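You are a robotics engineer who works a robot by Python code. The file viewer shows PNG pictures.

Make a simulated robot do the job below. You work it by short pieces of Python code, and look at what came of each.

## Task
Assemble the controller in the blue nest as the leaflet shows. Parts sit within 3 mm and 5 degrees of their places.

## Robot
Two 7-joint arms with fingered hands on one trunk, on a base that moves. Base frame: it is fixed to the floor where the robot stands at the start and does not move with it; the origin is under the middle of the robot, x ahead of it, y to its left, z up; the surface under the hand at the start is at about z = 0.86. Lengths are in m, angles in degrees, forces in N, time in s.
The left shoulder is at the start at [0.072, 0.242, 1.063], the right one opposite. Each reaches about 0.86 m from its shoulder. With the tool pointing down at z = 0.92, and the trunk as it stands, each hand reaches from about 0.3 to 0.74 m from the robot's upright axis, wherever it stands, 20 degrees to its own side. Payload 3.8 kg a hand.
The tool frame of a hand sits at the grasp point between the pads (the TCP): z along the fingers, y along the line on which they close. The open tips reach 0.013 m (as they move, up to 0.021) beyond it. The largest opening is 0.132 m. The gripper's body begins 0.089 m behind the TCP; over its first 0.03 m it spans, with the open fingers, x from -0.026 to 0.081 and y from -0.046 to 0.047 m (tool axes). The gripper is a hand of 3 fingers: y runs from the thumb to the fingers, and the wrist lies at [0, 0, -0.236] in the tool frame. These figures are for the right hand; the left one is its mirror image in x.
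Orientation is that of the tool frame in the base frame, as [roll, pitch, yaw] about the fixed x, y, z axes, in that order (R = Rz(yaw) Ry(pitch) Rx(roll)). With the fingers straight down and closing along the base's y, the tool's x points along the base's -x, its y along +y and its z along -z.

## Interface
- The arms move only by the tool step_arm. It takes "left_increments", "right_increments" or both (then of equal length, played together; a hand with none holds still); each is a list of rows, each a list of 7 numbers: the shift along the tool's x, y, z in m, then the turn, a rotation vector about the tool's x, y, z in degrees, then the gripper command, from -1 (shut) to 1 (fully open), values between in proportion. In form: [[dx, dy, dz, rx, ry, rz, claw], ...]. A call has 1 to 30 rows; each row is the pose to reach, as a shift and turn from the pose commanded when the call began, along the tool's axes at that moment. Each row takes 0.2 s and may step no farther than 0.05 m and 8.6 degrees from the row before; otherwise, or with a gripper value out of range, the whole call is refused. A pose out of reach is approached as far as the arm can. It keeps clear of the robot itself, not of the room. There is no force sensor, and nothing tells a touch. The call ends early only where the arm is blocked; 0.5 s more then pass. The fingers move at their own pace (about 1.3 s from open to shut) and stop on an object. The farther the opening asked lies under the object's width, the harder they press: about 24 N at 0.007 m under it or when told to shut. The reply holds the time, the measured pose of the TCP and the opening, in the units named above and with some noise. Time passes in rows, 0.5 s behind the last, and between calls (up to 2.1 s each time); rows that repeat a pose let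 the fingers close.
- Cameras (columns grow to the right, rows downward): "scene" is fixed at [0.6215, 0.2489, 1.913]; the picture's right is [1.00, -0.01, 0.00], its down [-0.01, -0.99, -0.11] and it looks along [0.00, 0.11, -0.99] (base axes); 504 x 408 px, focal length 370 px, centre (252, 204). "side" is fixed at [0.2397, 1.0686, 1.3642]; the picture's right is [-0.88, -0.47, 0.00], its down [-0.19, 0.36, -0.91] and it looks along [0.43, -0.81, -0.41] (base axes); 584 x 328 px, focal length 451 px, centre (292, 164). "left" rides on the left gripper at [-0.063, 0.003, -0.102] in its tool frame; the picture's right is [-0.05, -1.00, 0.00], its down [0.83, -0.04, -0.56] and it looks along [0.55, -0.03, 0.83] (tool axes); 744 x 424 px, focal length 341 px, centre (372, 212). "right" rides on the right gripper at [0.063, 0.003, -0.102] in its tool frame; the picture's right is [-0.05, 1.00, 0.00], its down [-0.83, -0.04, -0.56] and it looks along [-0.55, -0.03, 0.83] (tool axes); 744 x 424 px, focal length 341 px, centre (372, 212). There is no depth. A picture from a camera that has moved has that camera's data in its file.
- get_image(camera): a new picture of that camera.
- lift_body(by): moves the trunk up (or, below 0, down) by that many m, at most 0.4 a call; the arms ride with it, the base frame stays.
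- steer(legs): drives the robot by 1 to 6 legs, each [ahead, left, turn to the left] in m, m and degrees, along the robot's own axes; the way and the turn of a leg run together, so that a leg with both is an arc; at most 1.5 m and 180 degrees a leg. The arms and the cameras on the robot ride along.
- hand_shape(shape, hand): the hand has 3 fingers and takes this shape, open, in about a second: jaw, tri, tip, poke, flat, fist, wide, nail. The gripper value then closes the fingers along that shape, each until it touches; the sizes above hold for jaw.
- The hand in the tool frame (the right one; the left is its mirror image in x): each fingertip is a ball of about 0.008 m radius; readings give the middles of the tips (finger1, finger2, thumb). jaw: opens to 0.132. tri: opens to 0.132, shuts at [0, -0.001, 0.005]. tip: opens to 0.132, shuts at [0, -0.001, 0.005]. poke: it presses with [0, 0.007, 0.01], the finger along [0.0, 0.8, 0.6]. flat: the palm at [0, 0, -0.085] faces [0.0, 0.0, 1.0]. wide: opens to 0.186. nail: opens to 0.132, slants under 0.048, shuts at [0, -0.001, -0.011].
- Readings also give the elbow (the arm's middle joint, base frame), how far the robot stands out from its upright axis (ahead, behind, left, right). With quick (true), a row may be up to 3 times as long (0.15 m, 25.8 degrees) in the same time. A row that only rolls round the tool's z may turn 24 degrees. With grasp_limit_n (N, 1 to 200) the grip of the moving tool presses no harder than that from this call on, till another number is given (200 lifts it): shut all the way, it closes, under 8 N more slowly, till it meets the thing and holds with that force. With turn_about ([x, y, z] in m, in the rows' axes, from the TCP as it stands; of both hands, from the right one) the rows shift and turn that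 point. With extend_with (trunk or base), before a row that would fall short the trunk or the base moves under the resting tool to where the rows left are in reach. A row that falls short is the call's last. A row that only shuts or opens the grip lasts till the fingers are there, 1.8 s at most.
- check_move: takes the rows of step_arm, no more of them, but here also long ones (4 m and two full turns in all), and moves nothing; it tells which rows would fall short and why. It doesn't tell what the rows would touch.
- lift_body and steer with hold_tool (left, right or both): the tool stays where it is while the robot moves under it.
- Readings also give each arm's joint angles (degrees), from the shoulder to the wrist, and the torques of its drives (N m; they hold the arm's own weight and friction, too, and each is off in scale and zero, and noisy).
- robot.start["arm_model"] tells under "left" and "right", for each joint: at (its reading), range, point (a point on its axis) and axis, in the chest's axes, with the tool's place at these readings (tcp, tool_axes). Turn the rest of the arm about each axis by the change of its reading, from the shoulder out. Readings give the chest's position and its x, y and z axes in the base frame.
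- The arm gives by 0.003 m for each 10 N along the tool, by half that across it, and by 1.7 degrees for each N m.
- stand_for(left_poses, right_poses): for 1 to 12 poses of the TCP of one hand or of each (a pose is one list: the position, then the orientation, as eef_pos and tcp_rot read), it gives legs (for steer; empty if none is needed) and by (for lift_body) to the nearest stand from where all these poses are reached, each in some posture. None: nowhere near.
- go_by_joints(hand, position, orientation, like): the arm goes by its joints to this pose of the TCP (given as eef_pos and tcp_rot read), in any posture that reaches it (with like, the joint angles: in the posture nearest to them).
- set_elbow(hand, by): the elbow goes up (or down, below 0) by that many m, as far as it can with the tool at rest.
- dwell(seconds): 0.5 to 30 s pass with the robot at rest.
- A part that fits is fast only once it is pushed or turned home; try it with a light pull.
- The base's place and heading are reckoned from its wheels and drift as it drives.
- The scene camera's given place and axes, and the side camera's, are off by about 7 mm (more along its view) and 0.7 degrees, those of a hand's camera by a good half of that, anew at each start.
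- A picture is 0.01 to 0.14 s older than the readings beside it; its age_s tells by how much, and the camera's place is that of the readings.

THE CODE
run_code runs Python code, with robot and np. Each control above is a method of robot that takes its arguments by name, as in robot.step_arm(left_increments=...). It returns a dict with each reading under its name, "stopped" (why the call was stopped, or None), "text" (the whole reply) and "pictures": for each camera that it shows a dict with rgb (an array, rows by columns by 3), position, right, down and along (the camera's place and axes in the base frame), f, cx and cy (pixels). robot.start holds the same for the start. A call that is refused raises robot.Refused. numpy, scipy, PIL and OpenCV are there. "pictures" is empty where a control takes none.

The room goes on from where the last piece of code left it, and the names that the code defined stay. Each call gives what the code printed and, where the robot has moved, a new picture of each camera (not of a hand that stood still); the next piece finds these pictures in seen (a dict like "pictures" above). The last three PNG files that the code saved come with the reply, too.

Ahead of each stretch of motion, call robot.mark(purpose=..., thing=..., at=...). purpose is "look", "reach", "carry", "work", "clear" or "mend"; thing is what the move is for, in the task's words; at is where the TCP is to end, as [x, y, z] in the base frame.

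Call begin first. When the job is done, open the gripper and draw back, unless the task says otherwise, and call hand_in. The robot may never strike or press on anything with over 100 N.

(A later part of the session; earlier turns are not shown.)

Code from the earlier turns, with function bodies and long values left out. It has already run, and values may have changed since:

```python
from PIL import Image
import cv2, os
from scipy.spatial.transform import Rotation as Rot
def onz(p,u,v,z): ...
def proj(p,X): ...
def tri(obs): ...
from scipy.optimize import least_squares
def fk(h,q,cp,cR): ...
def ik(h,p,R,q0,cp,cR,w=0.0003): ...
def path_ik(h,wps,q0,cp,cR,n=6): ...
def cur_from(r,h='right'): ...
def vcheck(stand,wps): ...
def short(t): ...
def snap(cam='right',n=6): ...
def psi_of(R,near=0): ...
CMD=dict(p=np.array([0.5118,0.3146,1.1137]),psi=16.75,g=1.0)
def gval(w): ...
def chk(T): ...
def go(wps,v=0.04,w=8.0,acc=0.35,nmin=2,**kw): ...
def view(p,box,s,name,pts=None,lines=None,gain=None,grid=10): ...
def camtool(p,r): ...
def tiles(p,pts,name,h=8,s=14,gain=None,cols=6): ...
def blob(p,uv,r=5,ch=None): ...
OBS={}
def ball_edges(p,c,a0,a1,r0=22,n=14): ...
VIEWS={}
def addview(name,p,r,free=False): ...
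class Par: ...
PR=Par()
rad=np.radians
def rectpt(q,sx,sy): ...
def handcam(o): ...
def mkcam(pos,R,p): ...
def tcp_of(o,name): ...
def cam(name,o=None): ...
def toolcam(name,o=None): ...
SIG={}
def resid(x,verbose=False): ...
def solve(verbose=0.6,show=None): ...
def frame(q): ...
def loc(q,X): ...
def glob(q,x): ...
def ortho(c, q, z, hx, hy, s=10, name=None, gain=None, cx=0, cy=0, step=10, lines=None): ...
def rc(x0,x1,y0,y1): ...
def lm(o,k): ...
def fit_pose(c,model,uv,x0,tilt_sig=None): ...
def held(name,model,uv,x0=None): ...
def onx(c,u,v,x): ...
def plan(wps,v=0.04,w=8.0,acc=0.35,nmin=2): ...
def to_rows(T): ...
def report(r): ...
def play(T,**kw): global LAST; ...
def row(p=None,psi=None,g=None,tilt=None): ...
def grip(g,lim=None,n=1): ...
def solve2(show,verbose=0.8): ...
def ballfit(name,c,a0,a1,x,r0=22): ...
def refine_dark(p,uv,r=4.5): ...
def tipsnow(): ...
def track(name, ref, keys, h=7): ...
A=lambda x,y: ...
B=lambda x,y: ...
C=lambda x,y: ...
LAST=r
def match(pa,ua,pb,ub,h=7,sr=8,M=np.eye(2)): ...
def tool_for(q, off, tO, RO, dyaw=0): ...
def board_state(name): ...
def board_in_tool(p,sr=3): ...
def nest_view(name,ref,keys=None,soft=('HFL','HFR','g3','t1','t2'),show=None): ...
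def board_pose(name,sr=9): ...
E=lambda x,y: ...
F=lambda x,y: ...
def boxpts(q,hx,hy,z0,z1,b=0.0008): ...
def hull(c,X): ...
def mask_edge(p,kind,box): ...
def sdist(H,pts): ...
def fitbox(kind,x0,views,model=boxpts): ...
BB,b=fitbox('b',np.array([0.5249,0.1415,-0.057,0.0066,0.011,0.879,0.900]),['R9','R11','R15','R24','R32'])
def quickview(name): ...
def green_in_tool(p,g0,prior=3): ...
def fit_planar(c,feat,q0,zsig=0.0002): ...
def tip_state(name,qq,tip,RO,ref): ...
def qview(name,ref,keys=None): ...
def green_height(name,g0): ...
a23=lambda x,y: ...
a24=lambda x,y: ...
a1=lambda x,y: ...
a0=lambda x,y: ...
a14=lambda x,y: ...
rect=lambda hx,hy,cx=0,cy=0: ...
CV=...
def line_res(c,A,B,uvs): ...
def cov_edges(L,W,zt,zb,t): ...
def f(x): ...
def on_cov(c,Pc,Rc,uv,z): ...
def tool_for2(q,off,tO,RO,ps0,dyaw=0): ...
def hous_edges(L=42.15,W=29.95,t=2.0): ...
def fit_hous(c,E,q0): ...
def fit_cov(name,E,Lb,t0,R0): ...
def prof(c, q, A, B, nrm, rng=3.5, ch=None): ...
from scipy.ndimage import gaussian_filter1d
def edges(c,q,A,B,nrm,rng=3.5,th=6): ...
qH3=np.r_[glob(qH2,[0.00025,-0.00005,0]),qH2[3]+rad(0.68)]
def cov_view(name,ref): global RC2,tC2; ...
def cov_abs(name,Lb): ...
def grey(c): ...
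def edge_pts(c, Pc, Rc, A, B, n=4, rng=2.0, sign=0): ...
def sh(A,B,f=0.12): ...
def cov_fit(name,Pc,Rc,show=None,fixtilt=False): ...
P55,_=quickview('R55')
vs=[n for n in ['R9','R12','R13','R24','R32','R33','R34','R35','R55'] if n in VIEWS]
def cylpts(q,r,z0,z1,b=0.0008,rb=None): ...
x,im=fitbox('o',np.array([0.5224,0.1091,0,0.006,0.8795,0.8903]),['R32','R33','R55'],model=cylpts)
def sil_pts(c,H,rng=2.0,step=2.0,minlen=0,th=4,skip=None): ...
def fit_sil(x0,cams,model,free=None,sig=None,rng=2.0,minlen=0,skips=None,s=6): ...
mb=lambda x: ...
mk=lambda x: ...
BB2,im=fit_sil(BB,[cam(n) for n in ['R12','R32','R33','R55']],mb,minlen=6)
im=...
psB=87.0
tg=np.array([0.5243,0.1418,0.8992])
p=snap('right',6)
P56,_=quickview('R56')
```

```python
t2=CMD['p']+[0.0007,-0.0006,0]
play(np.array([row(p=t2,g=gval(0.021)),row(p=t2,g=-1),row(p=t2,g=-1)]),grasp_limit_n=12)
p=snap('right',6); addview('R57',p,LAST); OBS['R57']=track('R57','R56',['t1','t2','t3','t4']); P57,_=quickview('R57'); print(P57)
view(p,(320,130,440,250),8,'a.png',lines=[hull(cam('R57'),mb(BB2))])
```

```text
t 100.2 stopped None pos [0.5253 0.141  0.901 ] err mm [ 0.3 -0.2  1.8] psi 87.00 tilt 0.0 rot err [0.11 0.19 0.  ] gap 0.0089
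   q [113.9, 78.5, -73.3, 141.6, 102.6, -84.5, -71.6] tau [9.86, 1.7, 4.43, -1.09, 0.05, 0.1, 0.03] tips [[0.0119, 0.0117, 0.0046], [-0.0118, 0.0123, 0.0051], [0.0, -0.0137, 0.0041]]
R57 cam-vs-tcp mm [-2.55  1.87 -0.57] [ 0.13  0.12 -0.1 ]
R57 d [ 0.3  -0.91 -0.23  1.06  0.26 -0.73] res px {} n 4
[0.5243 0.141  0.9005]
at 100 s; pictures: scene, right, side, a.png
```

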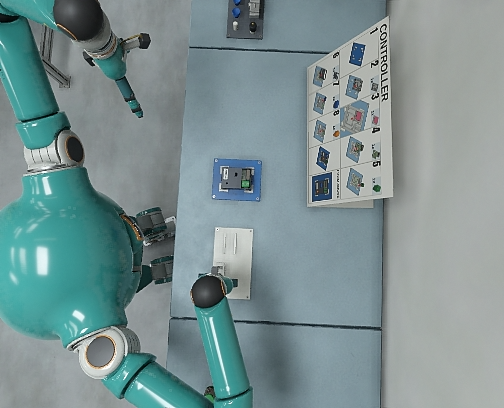

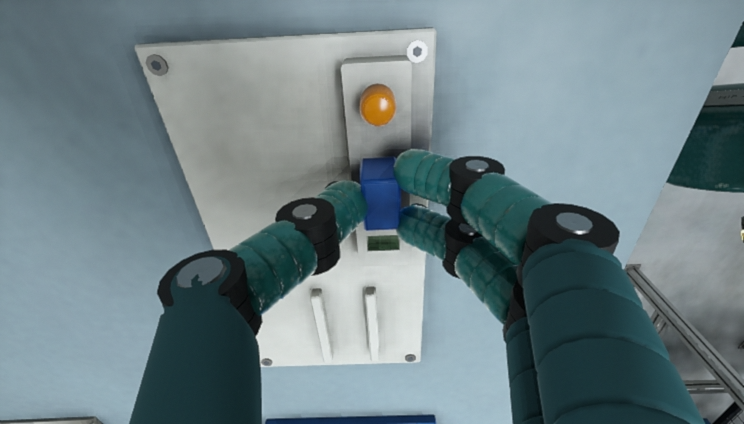

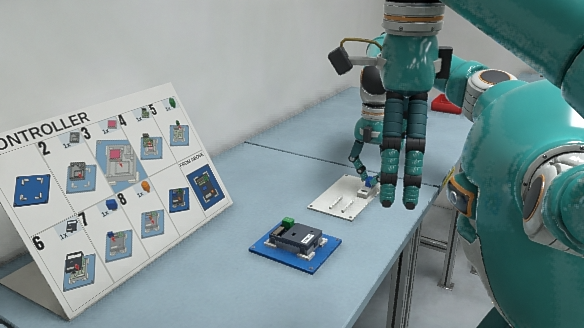

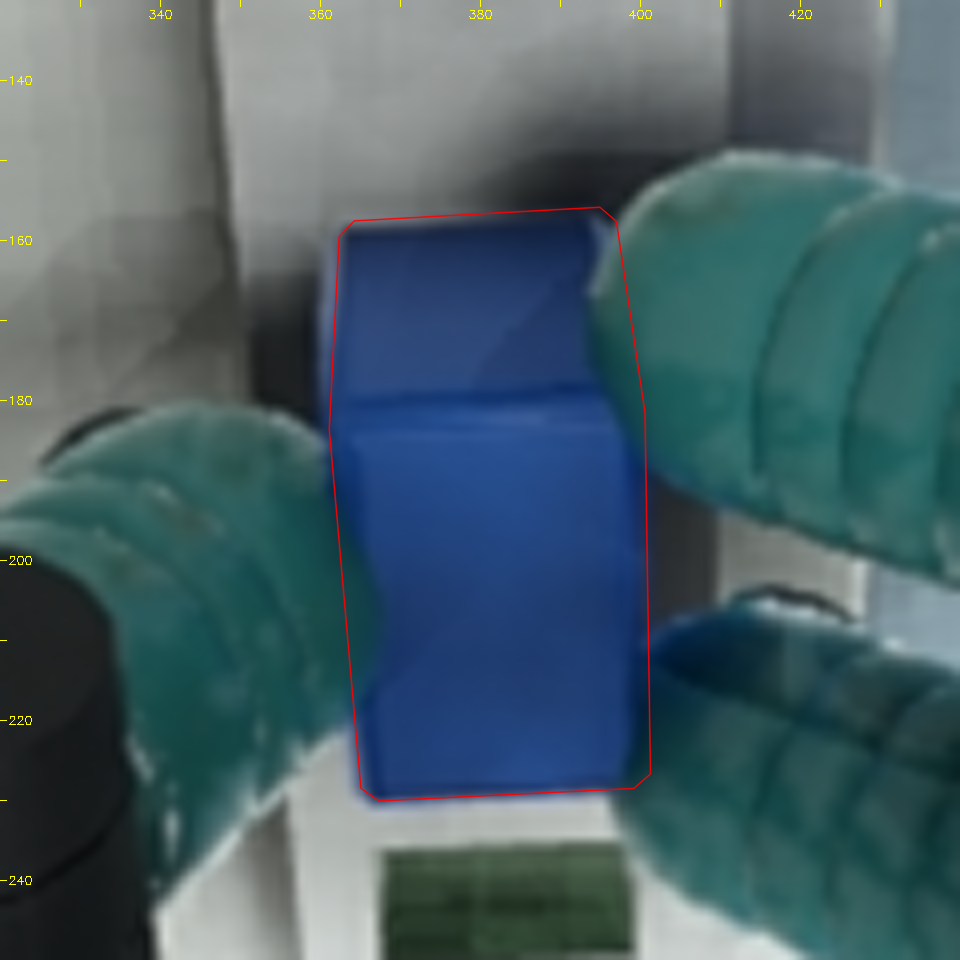

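```python
c=cam('R54'); ZC=0.8958
Hh={k:onz(c,*uv,ZC) for k,uv in CV['R54'].items()}
print({k:np.round(loc(qH3,v)[:2]*1000,1).tolist() for k,v in Hh.items()})
hc=np.mean([Hh[k] for k in ('hFL','hFR','hNL','hNR')],0); print(hc)
P,Rr=tcp_of(PR.v,'R57'); tB=Rr.inv().apply(np.array([BB2[0],BB2[1],BB2[5]])-P); RB=Rr.inv()*Rot.from_euler('z',BB2[2]); print(tB*1000)
qHole=np.r_[hc,qH3[3]]
pf,psf=tool_for2(qHole,[0,0,0],tB,RB,87); print(pf,psf)
robot.mark(purpose='carry',thing='blue relay',at=pf.round(4).tolist())
p0=CMD['p'].copy(); g=CMD['g']
T1=np.array([row(p=p0+[0,0,z]) for z in (0.003,0.008)])
sv=dict(CMD); CMD['p']=p0+[0,0,0.008]
T2=plan([(p0+[0,0,0.02],psB,g),(p0+[0.003,0.018,0.042],psB,g),(np.array([0.548,0.29,0.955]),psf,g),(pf+[-0.002,-0.014,0.032],psf,g),(pf+[0,0,0.018],psf,g)],v=0.034,acc=0.3)
CMD.update(sv); T=np.vstack([T1,T2]); print(len(T),chk(T)[:60])
r=play(T)
p=snap('right',6); addview('R58',p,LAST)
view(p,(240,70,520,290),4,'a.png',gain=(0,220,0.8))
pd=snap('side',8); view(pd,(255,185,345,275),11,'b.png',gain=(0,200,0.7))
```

```text
{'hFL': [2.5, 15.6], 'hFR': [2.5, 4.7], 'hNL': [-5.2, 16.0], 'hNR': [-5.1, 4.4], 'kh': [-26.6, -16.1], 'lFL': [-26.2, 25.7], 'lFR': [-26.1, -5.1], 'lNL': [-37.8, 25.8], 'lNR': [-37.8, -5.2]}
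[0.5728 0.4363 0.8958]
[-0.3002 -0.3315 21.5325]
[0.5725 0.436  0.9173] 86.99975176269774
15 every row is in reach
right fingertips at the last pose, as 
t 103.7 stopped None pos [0.5721 0.4374 0.9358] err mm [-0.4  1.4  0.5] psi 87.00 tilt 0.0 rot err [0.02 0.3  0.1 ] gap 0.0092
   q [128.4, 26.0, -77.8, 80.7, 103.3, -90.4, -77.7] tau [16.39, 3.86, 5.5, -0.89, -0.04, 0.2, 0.06] tips [[0.0119, 0.0117, 0.0046], [-0.0118, 0.0123, 0.0051], [0.0002, -0.0132, 0.0036]]
R58 cam-vs-tcp mm [-0.61  1.75  0.39] [ 0.1   0.02 -0.14]
at 104 s; pictures: scene, right, side, a.png, b.png
```

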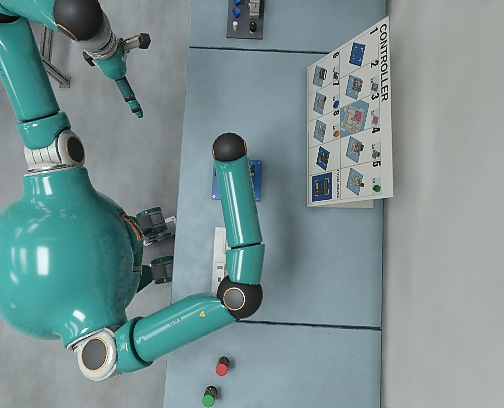

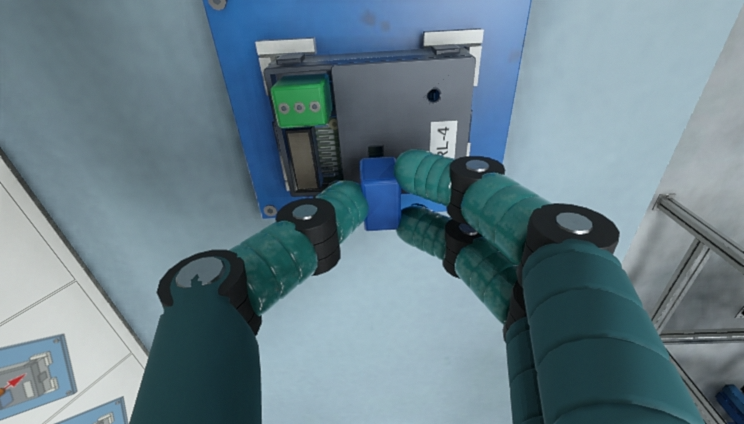

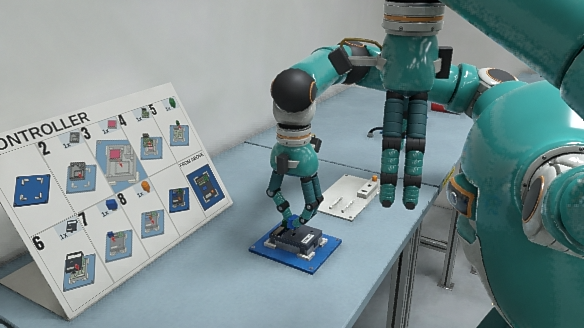

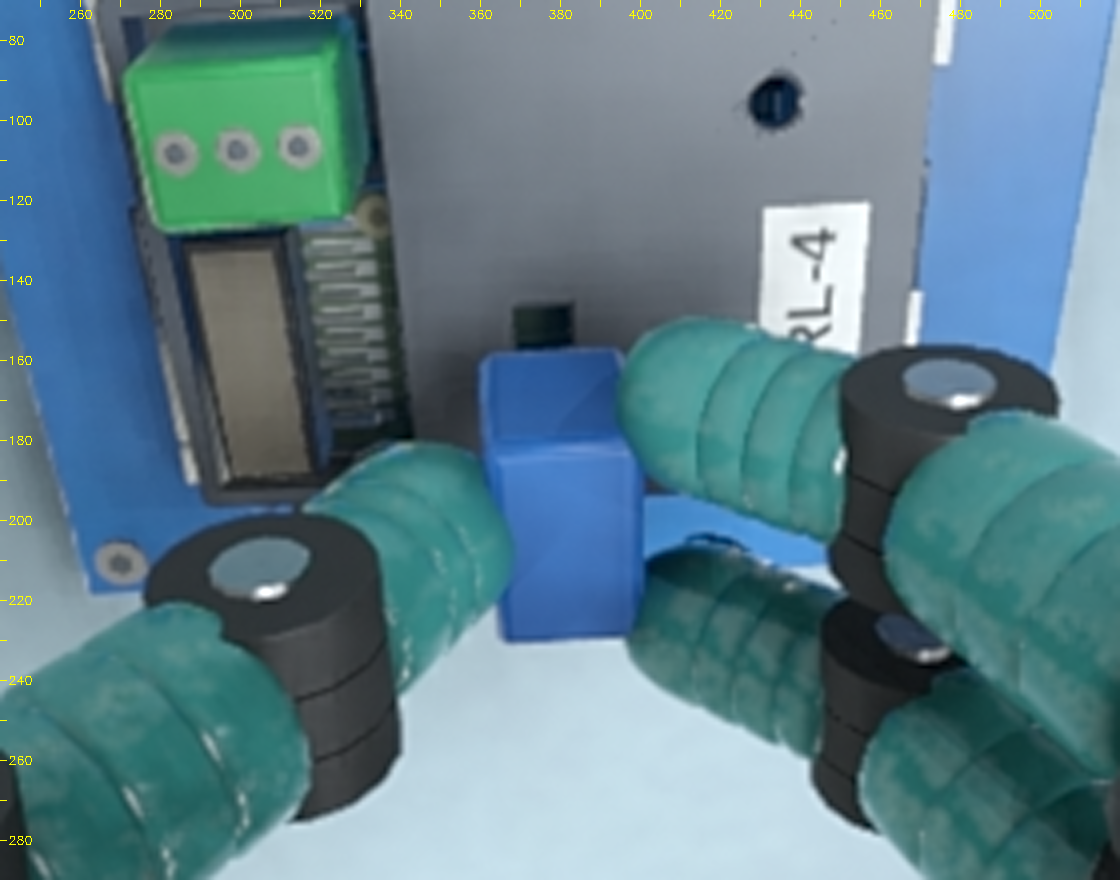

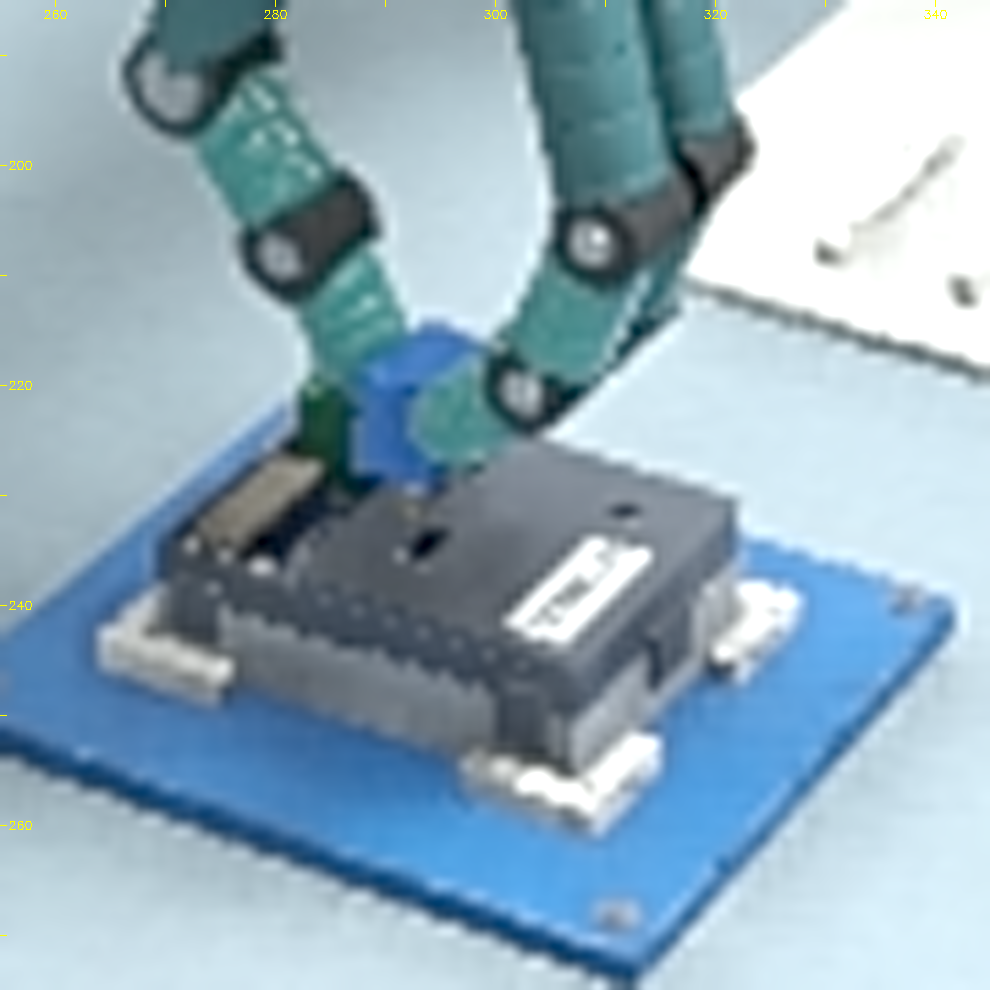

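```python
c=cam('R58'); o={}
for k in ['n2','n3','g3','g4']:
    u=proj(c,lm(PR.v,k)); o[k]=refine_dark(p,u,3) if k[0]=='n' else u; print(k,np.round(u,1),np.round(o[k],1))
o.update(kh=(433.8,95.6),lFR=(430.7,121.7),lNR=(457.3,120.6))
tiles(p,o,'a.png',h=12,s=9,cols=4)
view(p,(345,135,415,240),10,'b.png',gain=(0,220,0.8))
view(p,(240,20,500,130),5,'c.png',gain=(0,220,0.8))
```

```text
n2 [269.9 210.6] [270.2 211.1]
numpy/_core/fromnumeric.py:3860: RuntimeWarning: Mean of empty slice.
  return _methods._mean(a, axis=axis, dtype=dtype,
numpy/_core/_methods.py:144: RuntimeWarning: invalid value encountered in divide
  ret = ret.dtype.type(ret / rcount)
Traceback (most recent call last):
  File "code112", line 3, in <module>
    u=proj(c,lm(PR.v,k)); o[k]=refine_dark(p,u,3) if k[0]=='n' else u; print(k,np.round(u,1),np.round(o[k],1))
                               ~~~~~~~~~~~^^^^^^^
  File "code38", line 8, in refine_dark
    x0,y0=int(u)-9,int(v)-9; w=im[max(y0,0):y0+19,max(x0,0):x0+19]
          ~~~^^^
ValueError: cannot convert float NaN to integer
at 104 s; pictures: none, as the robot has not moved
```

```python
o={}
for k in ['n2','n3','g3','g4']:
    u=proj(c,lm(PR.v,k)); o[k]=refine_dark(p,u,3) if k=='n2' else u; print(k,np.round(u,1),np.round(o[k],1))
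o.update(kh=(433.8,95.6),lFR=(430.7,121.7),lNR=(457.3,120.6))
tiles(p,o,'a.png',h=12,s=9,cols=4)
view(p,(345,135,415,240),10,'b.png',gain=(0,220,0.8))
view(p,(240,20,500,130),5,'c.png',gain=(0,220,0.8))
```

```text
n2 [269.9 210.6] [270.2 211.1]
n3 [215.8  -1.4] [215.8  -1.4]
g3 [254.5  40.5] [254.5  40.5]
g4 [484.2  27.9] [484.2  27.9]
at 104 s; pictures: a.png, b.png, c.png
```

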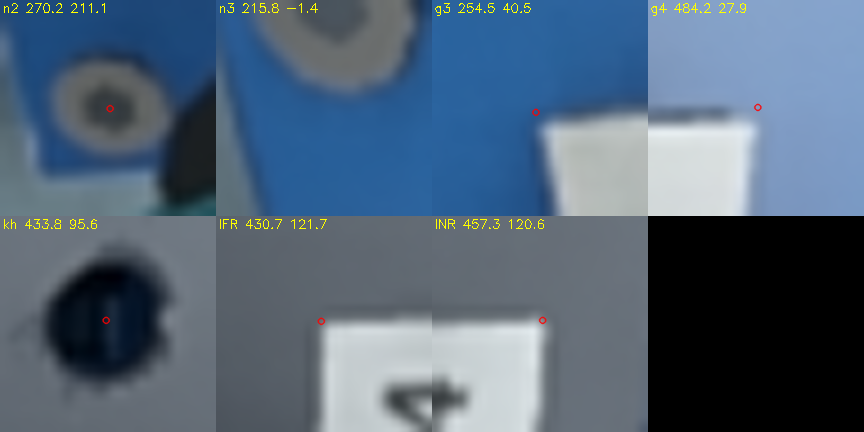

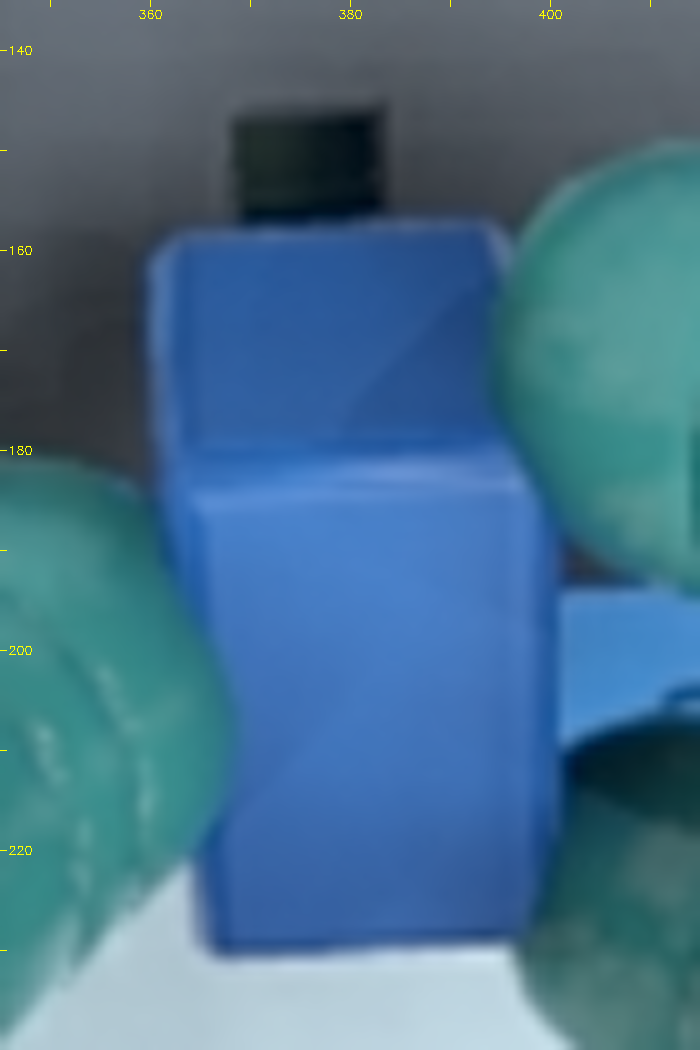

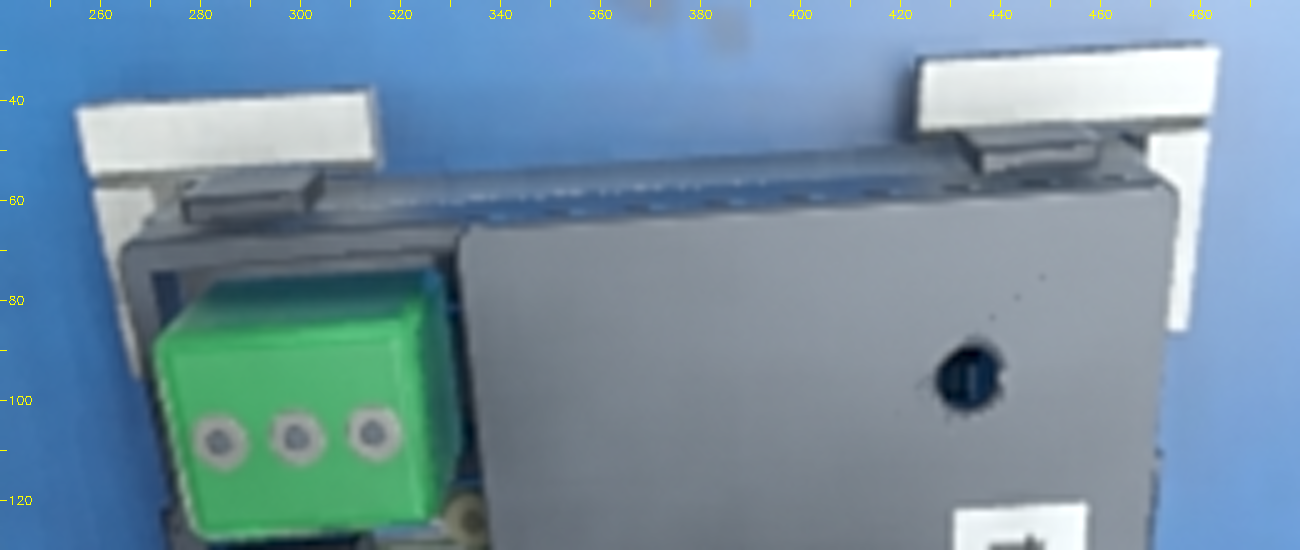

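```python
OBS['R58']=dict(n2=(270.1,211.0),g3=(255.2,41.4),g4=(484.0,29.4),n3=(217.5,0.4)); SIG[('R58','n3')]=1.0
quickview('R58'); c=cam('R58'); c54=cam('R54')
CV['R58']=dict(kh=(433.6,95.7),lFR=(430.7,121.8),lNR=(457.3,120.6),s1=(283.8,108.3),s2=(299.3,107.5),s3=(314.7,106.7))
for k,u in dict(s1=(442.5,138),s2=(441.3,158.5),s3=(440,177.5)).items(): CV['R54'][k]=refine_dark(VIEWS['R54']['p'],u,3); CV['R58'][k]=refine_dark(p,CV['R58'][k],2.5)
XT={}
for k in CV['R58']:
    X,e=tri([(c54,*CV['R54'][k]),(c,*CV['R58'][k])]); XT[k]=X; print(k,X,np.round(loc(qH3,X)*1000,2),e)
ZC=np.mean([XT['lFR'][2],XT['lNR'][2]]); print(ZC)
for z in (ZC,ZC-0.0006):
    print('R58',[np.round(loc(qH3,onz(c,*u,z))[:2]*1000,2).tolist() for u in [(368.4,146.4),(383.4,145.6),(369,156),(383.5,155)]])
    print('R54',[np.round(loc(qH3,onz(c54,*u,z))[:2]*1000,2).tolist() for u in [(339.2,216),(368.9,215),(340.3,231.2),(369.8,230.2)]])
# relay in hand
hx,hy,Hh_=BB2[3]*1000,BB2[4]*1000,(BB2[6]-BB2[5])*1000
def fit_relay(name,pts,t0,R0,show=None):
    c=toolcam(name); M=boxpts([0,0,0,0],BB2[3],BB2[4],0,BB2[6]-BB2[5])
    def f(y):
        x=(y-1)*np.r_[[1e-3]*3,[0.01]*3]
        return np.r_[sdist(hull(c,(R0*Rot.from_rotvec(x[3:])).apply(M)+t0+x[:3]),np.array(pts))/0.4,x[:3]/[0.001,0.001,0.0004],x[3:]/rad(1.2)]
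    s=least_squares(f,np.ones(6),diff_step=0.02); x=(s.x-1)*np.r_[[1e-3]*3,[0.01]*3]
    print('shift',np.round(x[:3]*1000,2),np.round(np.degrees(x[3:]),2),np.round(s.fun[:-6]*.4,1))
    t,R=t0+x[:3],R0*Rot.from_rotvec(x[3:])
    if show: view(c,(345,135,415,240),10,show,gain=(0,220,0.8),lines=[hull(c,R.apply(M)+t)],pts=pts)
    return t,R
RP=[(365,157.8),(392,156.8),(359.8,163),(360.4,175),(361.2,183),(364.4,223),(368,230.8),(395,229.6),(401,195),(401,203),(401.1,209),(395.7,160)]
tB2,RB2=fit_relay('R58',RP,tB,RB,'a.png')
```

```text
R58 d [-0.   -0.46  0.28 -0.56 -0.19  0.94] res px {} n 4
kh [0.5475 0.4114 0.897 ] [-25.5  -15.87  11.63] [array([-0.,  0.]), array([-0., -0.])]
lFR [0.5488 0.4221 0.8973] [-24.69  -5.05  11.89] [array([ 0.1, -0.1]), array([0. , 0.1])]
lNR [0.5377 0.4226 0.8976] [-35.85  -5.1   12.25] [array([-0.1,  0. ]), array([-0. , -0.1])]
s1 [0.6067 0.4072 0.9077] [ 33.87 -17.26  22.29] [array([ 0., -0.]), array([0., 0.])]
s2 [0.6006 0.4076 0.9075] [ 27.75 -17.2   22.17] [array([ 0.1, -0. ]), array([0., 0.])]
s3 [0.5947 0.4078 0.9076] [ 21.84 -17.24  22.27] [array([ 0.1, -0.1]), array([0.1, 0.1])]
0.897440332438561
R58 [[2.52, 4.39], [-4.13, 4.4], [2.55, 8.99], [-4.0, 8.89]]
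R54 [[3.16, 15.01], [3.07, 4.67], [-3.42, 15.3], [-3.49, 4.71]]
R58 [[2.54, 4.64], [-4.14, 4.65], [2.57, 9.26], [-4.0, 9.16]]
R54 [[2.75, 15.1], [2.66, 4.7], [-3.86, 15.39], [-3.93, 4.74]]
shift [-0.03 -0.85 -0.33] [-0.31 -2.26 -0.19] [ 0.4 -0.4  0.7  0.4 -0.1 -0.  -0.3  0.4  0.3  0.2  0.2  0.2]
at 104 s; pictures: a.png
```

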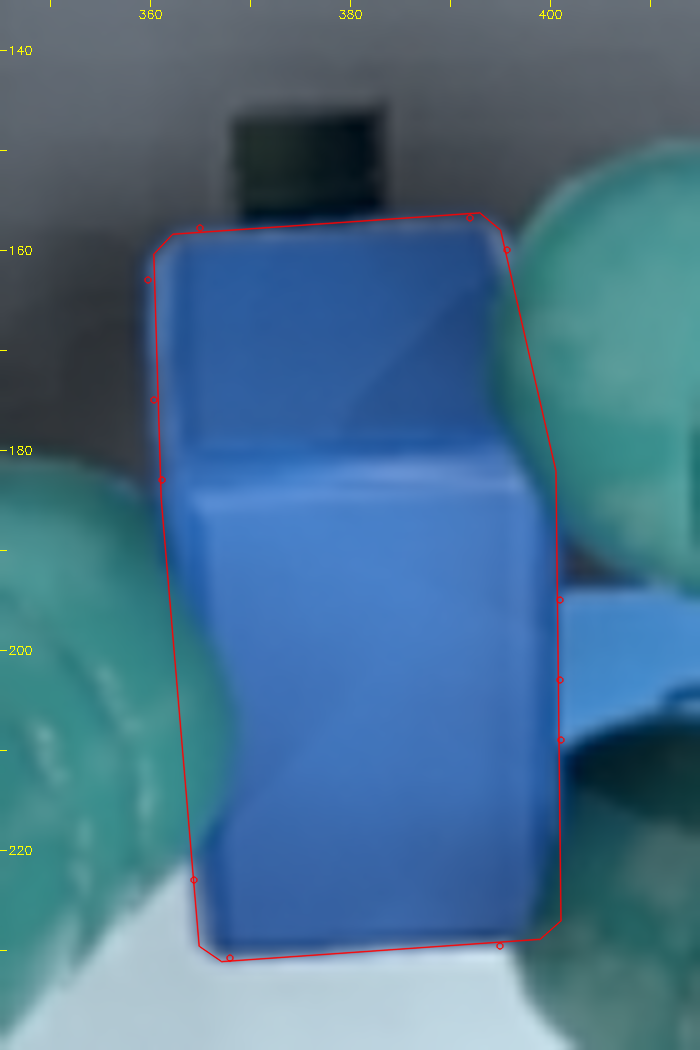

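```python
ZC=0.8968
qHole=np.r_[glob(qH3,[-0.00078,0.00995,0])[:2],ZC,qH3[3]]
tipB=tB2+RB2.apply([0,0,-0.008])
e,rv=tip_state('R58',qHole,tipB,RB2,np.zeros(3)); _=tip_state('R58',qHole,tB2,RB2,np.zeros(3))
cd=dict(cam('D0')); P,Rr=tcp_of(PR.v,'R58')
Mb=boxpts([0,0,0,0],BB2[3],BB2[4],0,BB2[6]-BB2[5]); Mp=boxpts([0,0,0,0],0.003,0.0049,-0.008,0,0.0003)
W_=lambda M:P+Rr.apply(RB2.apply(M)+tB2)
Mh=glob(qHole,np.array([[a*0.0033,b*0.00525,0] for a,b in ((1,1),(1,-1),(-1,-1),(-1,1),(1,1))]))
pd=snap('side',16)
a=view(pd,(278,208,308,243),24,None,gain=(10,150,0.9),grid=0); b=view(pd,(278,208,308,243),24,None,gain=(10,150,0.9),lines=[hull(cd,W_(Mb)),hull(cd,W_(Mp)),proj(cd,Mh)],grid=0)
Image.fromarray(np.hstack([a,b])).save('a.png')
```

```text
tcp [0.5718 0.4378 0.9363] cmd [0.5725 0.436  0.9353] tip vs hole [-0.28  1.97 10.28] rot [-0.51 -2.24 -0.1 ]
tcp [0.5718 0.4378 0.9363] cmd [0.5725 0.436  0.9353] tip vs hole [-0.6   2.05 18.27] rot [-0.51 -2.24 -0.1 ]
at 104 s; pictures: a.png
```

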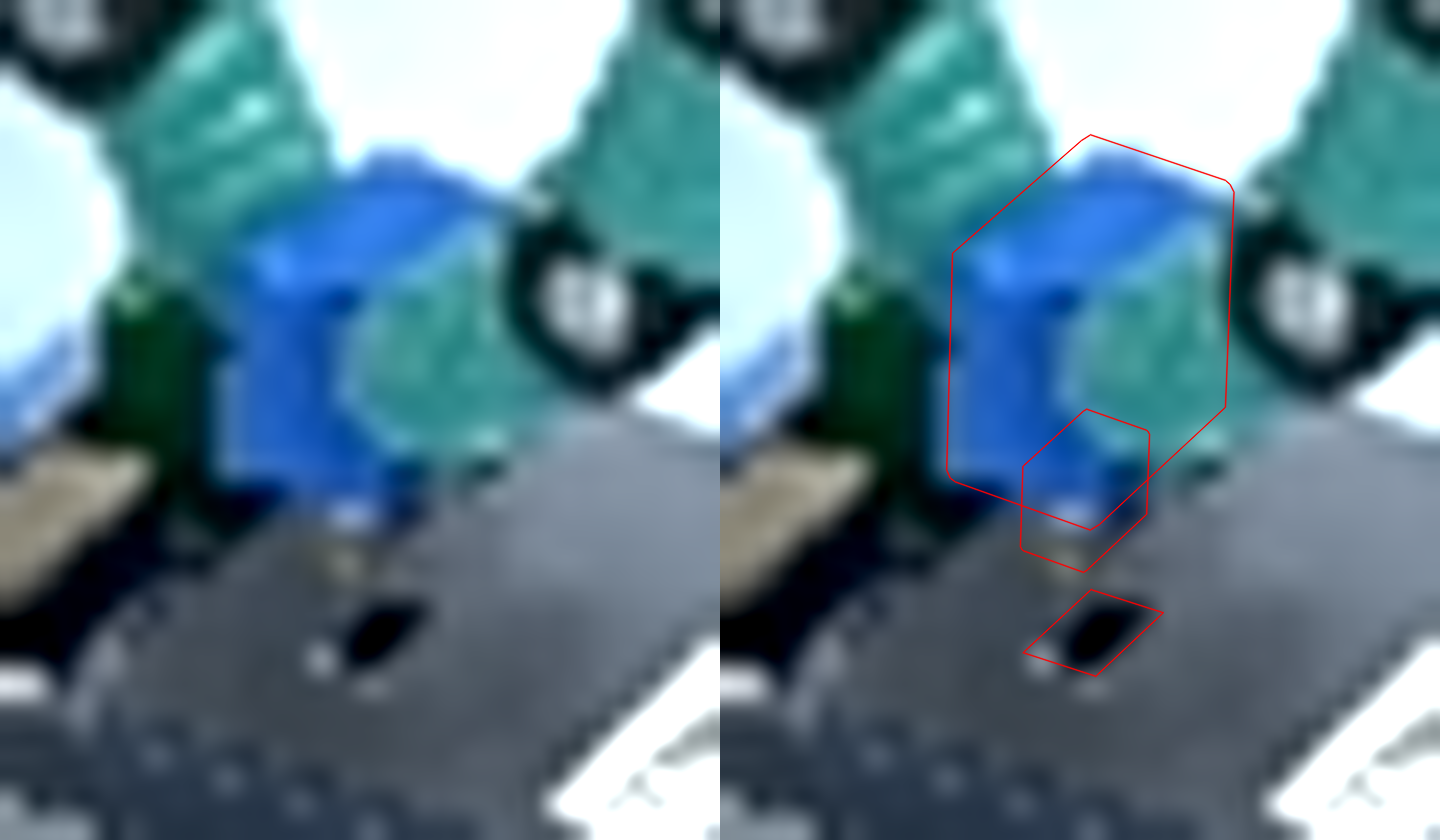

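```python
for k in ('kh','lFR','lNR','s1','s2','s3'):
    z=ZC if k[0]!='s' else XT[k][2]-0.0006
    PR.add('c_'+k,onz(cam('R58'),*CV['R58'][k],z),np.full(3,0.001)); OBS['R58']['c_'+k]=CV['R58'][k]
del OBS['R58']['n3']
dxy=-Rot.from_euler('z',qHole[3]).apply([e[0],e[1],0]); p0=CMD['p'].copy()
r=play(np.array([row(p=p0+dxy*a+[0,0,-z],psi=87.1) for a,z in ((0.4,0.0015),(0.8,0.004),(1,0.0062),(1,0.0075))]))
def rel_view(name,ref,tip,RO,q,chk_pts,refp):
    p=snap('right',6); addview(name,p,LAST); OBS[name]=track(name,ref,list(OBS[ref])); quickview(name)
    print('held shift',[np.round(match(VIEWS[refp]['p'],u,p,u,h=6,sr=5)[0]-u,2).tolist() for u in chk_pts])
    return p,tip_state(name,q,tip,RO,np.zeros(3))
RCH=[(367,183),(396,183),(367,229)]
p,(e,rv)=rel_view('R59','R58',tipB,RB2,qHole,RCH,'R58')
view(p,(240,70,520,290),4,'a.png',gain=(0,220,0.8))
```

```text
t 104.7 stopped None pos [0.5744 0.4334 0.9276] err mm [ 1.7 -0.6 -0.2] psi 87.10 tilt 0.0 rot err [ 0.11  0.19 -0.1 ] gap 0.0092
   q [127.4, 26.7, -78.1, 82.2, 102.5, -89.6, -77.2] tau [16.57, 4.44, 5.72, -0.97, 0.02, 0.15, 0.05] tips [[0.0119, 0.0117, 0.0046], [-0.0118, 0.0123, 0.0051], [0.0002, -0.0132, 0.0036]]
R59 cam-vs-tcp mm [-2.27  2.24  0.71] [-0.07  0.12  0.11]
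lost n2 0.65
R59 d [-1.1  -0.94 -0.33  0.4   0.52  0.64] res px {} n 8
held shift [[0.0, 0.0], [0.0, 0.17], [0.83, 0.17]]
tcp [0.5722 0.4336 0.9276] cmd [0.5727 0.434  0.9278] tip vs hole [ 0.29 -2.2   1.63] rot [-0.45 -2.25 -0.09]
at 105 s; pictures: scene, right, side, a.png
```

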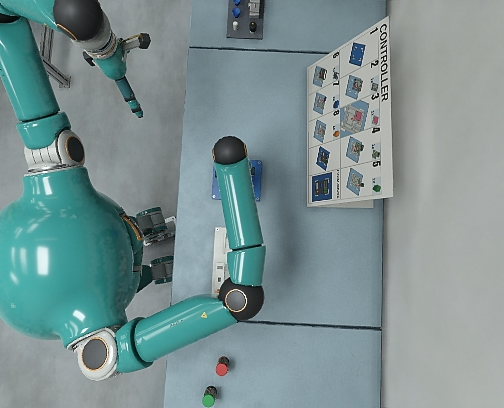

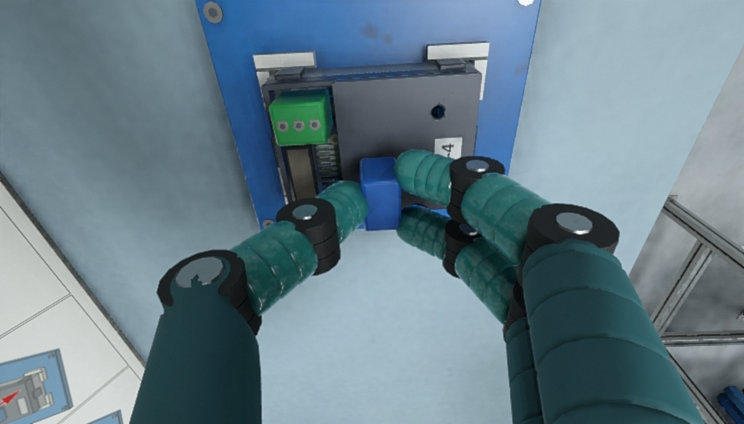

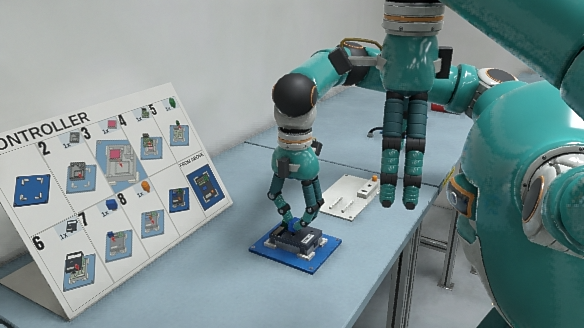

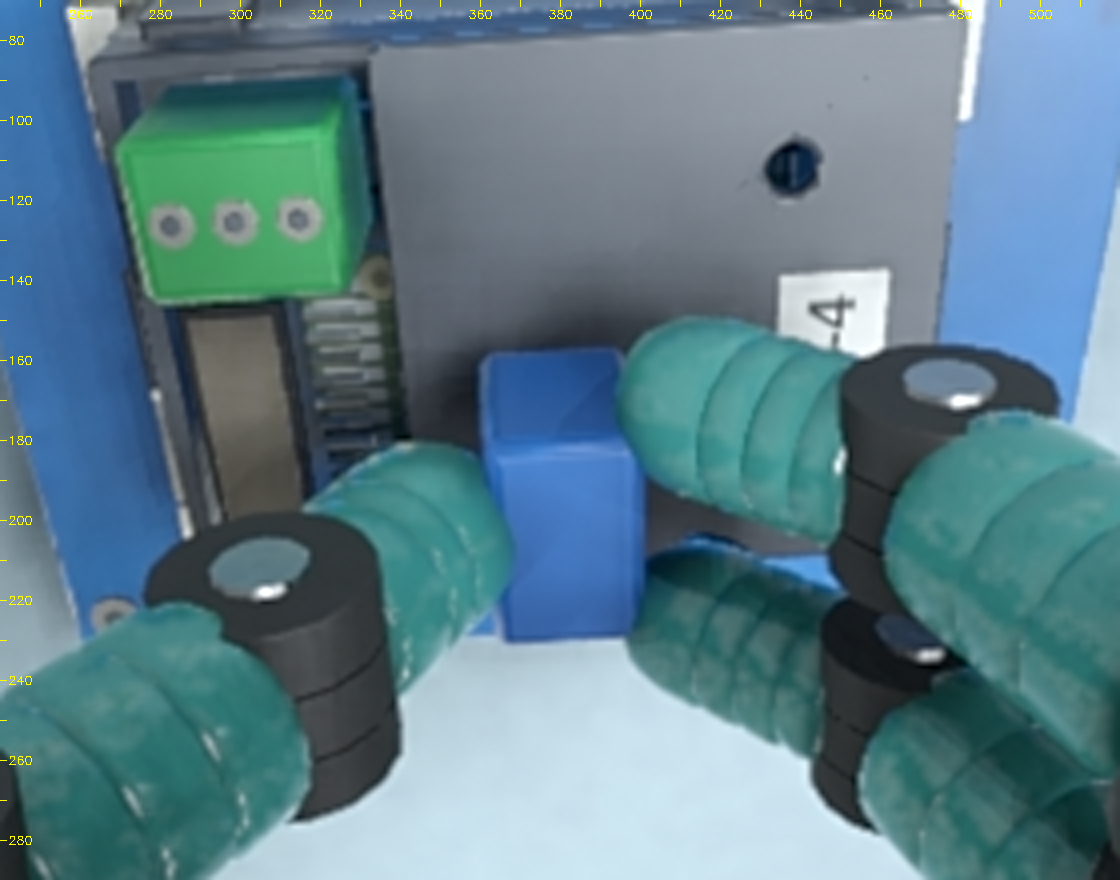

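```python
dxy=-Rot.from_euler('z',qHole[3]).apply([e[0]-0.0001,e[1],0]); p0=CMD['p'].copy()
r=play(np.array([row(p=p0+dxy*a) for a in (0.6,1)]))
OBS['R59']['n3']=refine_dark(VIEWS['R59']['p'],proj(cam('R59'),lm(PR.v,'n3')),4)
p,(e,rv)=rel_view('R60','R59',tipB,RB2,qHole,RCH,'R58')
```

```text
t 105.4 stopped None pos [0.5714 0.4362 0.928 ] err mm [-1.2 -0.   0.2] psi 87.10 tilt 0.0 rot err [ 0.01  0.2  -0.1 ] gap 0.0092
   q [127.6, 26.1, -78.0, 81.5, 102.6, -89.8, -77.3] tau [16.93, 3.75, 5.83, -1.27, 0.07, 0.03, 0.06] tips [[0.0119, 0.0117, 0.0046], [-0.0118, 0.0123, 0.0051], [0.0002, -0.0132, 0.0036]]
R60 cam-vs-tcp mm [-0.26  1.35  0.88] [0.1  0.12 0.01]
lost n3 0.31
R60 d [ 0.08 -0.22 -0.07  0.15  0.62  1.34] res px {} n 8
held shift [[0.0, 0.0], [0.0, 0.0], [0.17, 0.0]]
tcp [0.5713 0.4367 0.9284] cmd [0.5726 0.4362 0.9278] tip vs hole [-0.67  0.82  2.37] rot [-0.48 -2.25 -0.1 ]
at 105 s; pictures: scene, right, side
```

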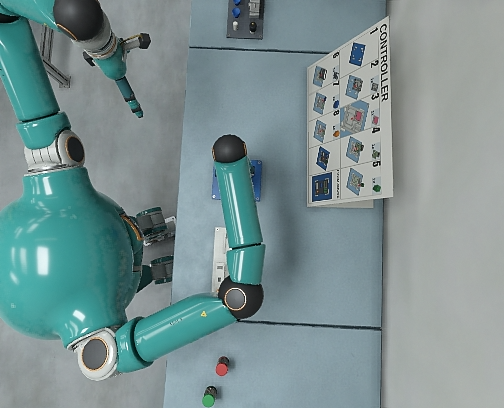

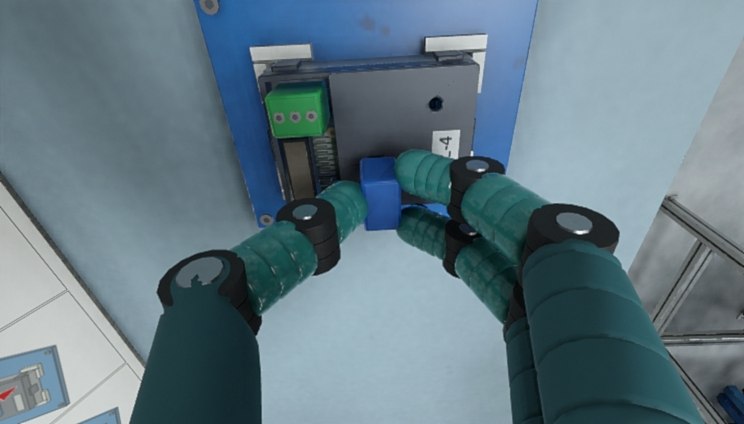

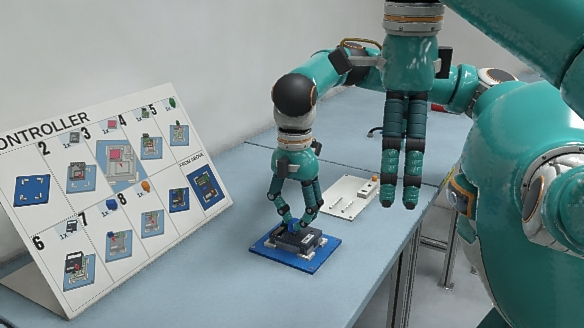

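```python
p0=CMD['p'].copy(); d=np.array([0.0004,-0.0003,0])
r=play(np.array([row(p=p0+d+[0,0,-z]) for z in (0.0009,0.0018)]))
p,(e,rv)=rel_view('R61','R60',tipB,RB2,qHole,RCH,'R58')
```

```text
t 106.0 stopped None pos [0.573  0.4357 0.9264] err mm [ 0.  -0.2  0.4] psi 87.10 tilt 0.0 rot err [ 0.11  0.19 -0.1 ] gap 0.0096
   q [127.4, 26.3, -78.1, 81.6, 102.4, -89.7, -77.4] tau [16.23, 4.0, 5.65, -1.25, 0.02, 0.1, -0.01] tips [[0.0119, 0.0117, 0.0046], [-0.0118, 0.0123, 0.0051], [0.0002, -0.0143, 0.0042]]
R61 cam-vs-tcp mm [-0.35  0.73  1.08] [-0.01  0.07 -0.01]
R61 d [-0.14 -0.39  0.23 -0.16  0.97  1.33] res px {} n 8
held shift [[-0.67, -0.17], [-1.0, -0.17], [-0.83, 0.33]]
tcp [0.5727 0.4357 0.9272] cmd [0.573  0.4359 0.926 ] tip vs hole [ 0.71 -0.08  1.17] rot [-0.45 -2.25 -0.11]
at 106 s; pictures: scene, side
```

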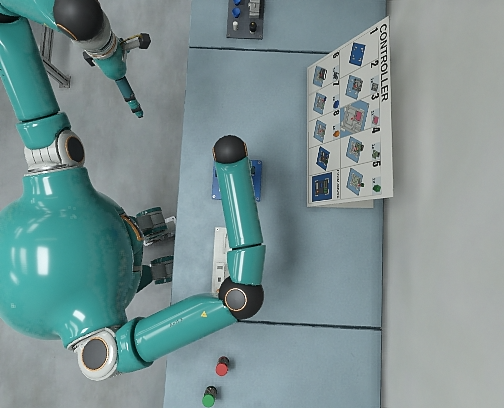

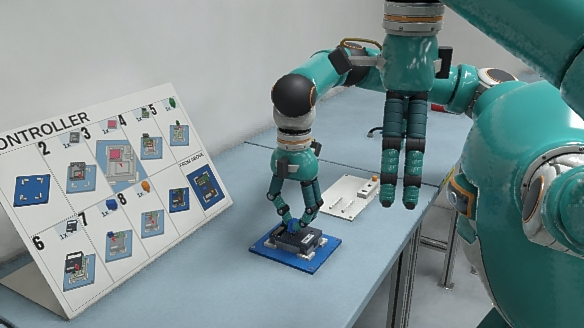

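```python
a=view(VIEWS['R60']['p'],(350,145,410,240),10,None,gain=(0,200,0.8)); b=view(p,(350,145,410,240),10,None,gain=(0,200,0.8)); Image.fromarray(np.hstack([a,b])).save('a.png')
for u in [(364,160),(378,158),(392,160),(367,183),(396,183),(367,229),(380,230)]: print(u,np.round(match(VIEWS['R60']['p'],u,p,u,h=4,sr=4)[0]-u,2))
print([ (np.array(x['right_fingertips'])[2].tolist(),x['right_finger_gap']) for x in p['rs']] if 'right_fingertips' in p['rs'][0] else p['rs'][0].keys())
```

```text
(364, 160) [0.  0.5]
(378, 158) [-0.17  0.17]
(392, 160) [-0.17  0.  ]
(367, 183) [-0.5  -0.17]
(396, 183) [-0.83  0.  ]
(367, 229) [-0.83  0.33]
(380, 230) [4.   0.17]
dict_keys(['stopped', 'text', 'taken', 'pictures'])
at 106 s; pictures: a.png
```

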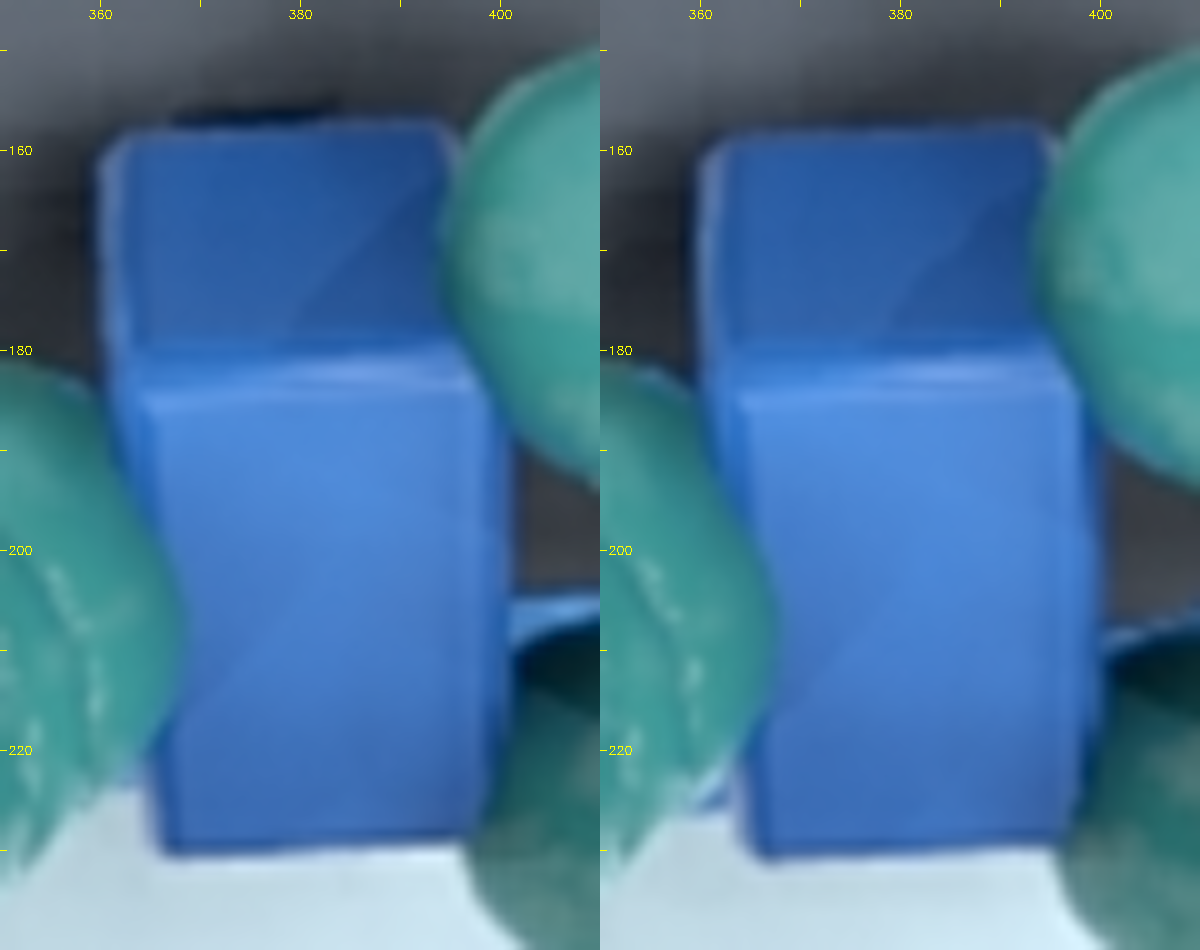

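```python
p0=CMD['p'].copy(); d=np.array([-0.0004,0.0001,0])
r=play(np.array([row(p=p0+d+[0,0,-z]) for z in (0.0004,0.0014,0.0025,0.0035)]))
p,(e,rv)=rel_view('R62','R61',tipB,RB2,qHole,[(364,160),(392,160)]+RCH,'R58')
view(p,(320,120,440,250),7,'a.png',gain=(0,200,0.8))
```

```text
t 107.1 stopped None pos [0.5726 0.4352 0.9237] err mm [ 0.  -0.8  1.2] psi 87.10 tilt 0.0 rot err [ 0.11  0.19 -0.1 ] gap 0.0097
   q [127.1, 26.2, -78.1, 81.8, 102.2, -89.5, -77.2] tau [15.02, 3.23, 4.88, -0.43, 0.09, 0.24, 0.06] tips [[0.0119, 0.0117, 0.0046], [-0.0118, 0.0123, 0.0051], [0.0002, -0.0143, 0.0042]]
R62 cam-vs-tcp mm [-0.64  1.89  2.45] [ 0.14 -0.    0.02]
R62 d [ 0.23 -0.46 -0.11 -0.46  2.91  1.5 ] res px {'g3': [0.8, 0.2], 'g4': [1.2, -0.3]} n 8
held shift [[0.0, 1.33], [-0.83, 1.0], [-1.0, 0.17], [-0.83, 0.67], [-0.33, 0.83]]
tcp [0.5725 0.4357 0.9248] cmd [0.5726 0.436  0.9225] tip vs hole [ 0.5  -0.06 -1.19] rot [-0.4  -2.18 -0.09]
at 107 s; pictures: scene, side, a.png
```

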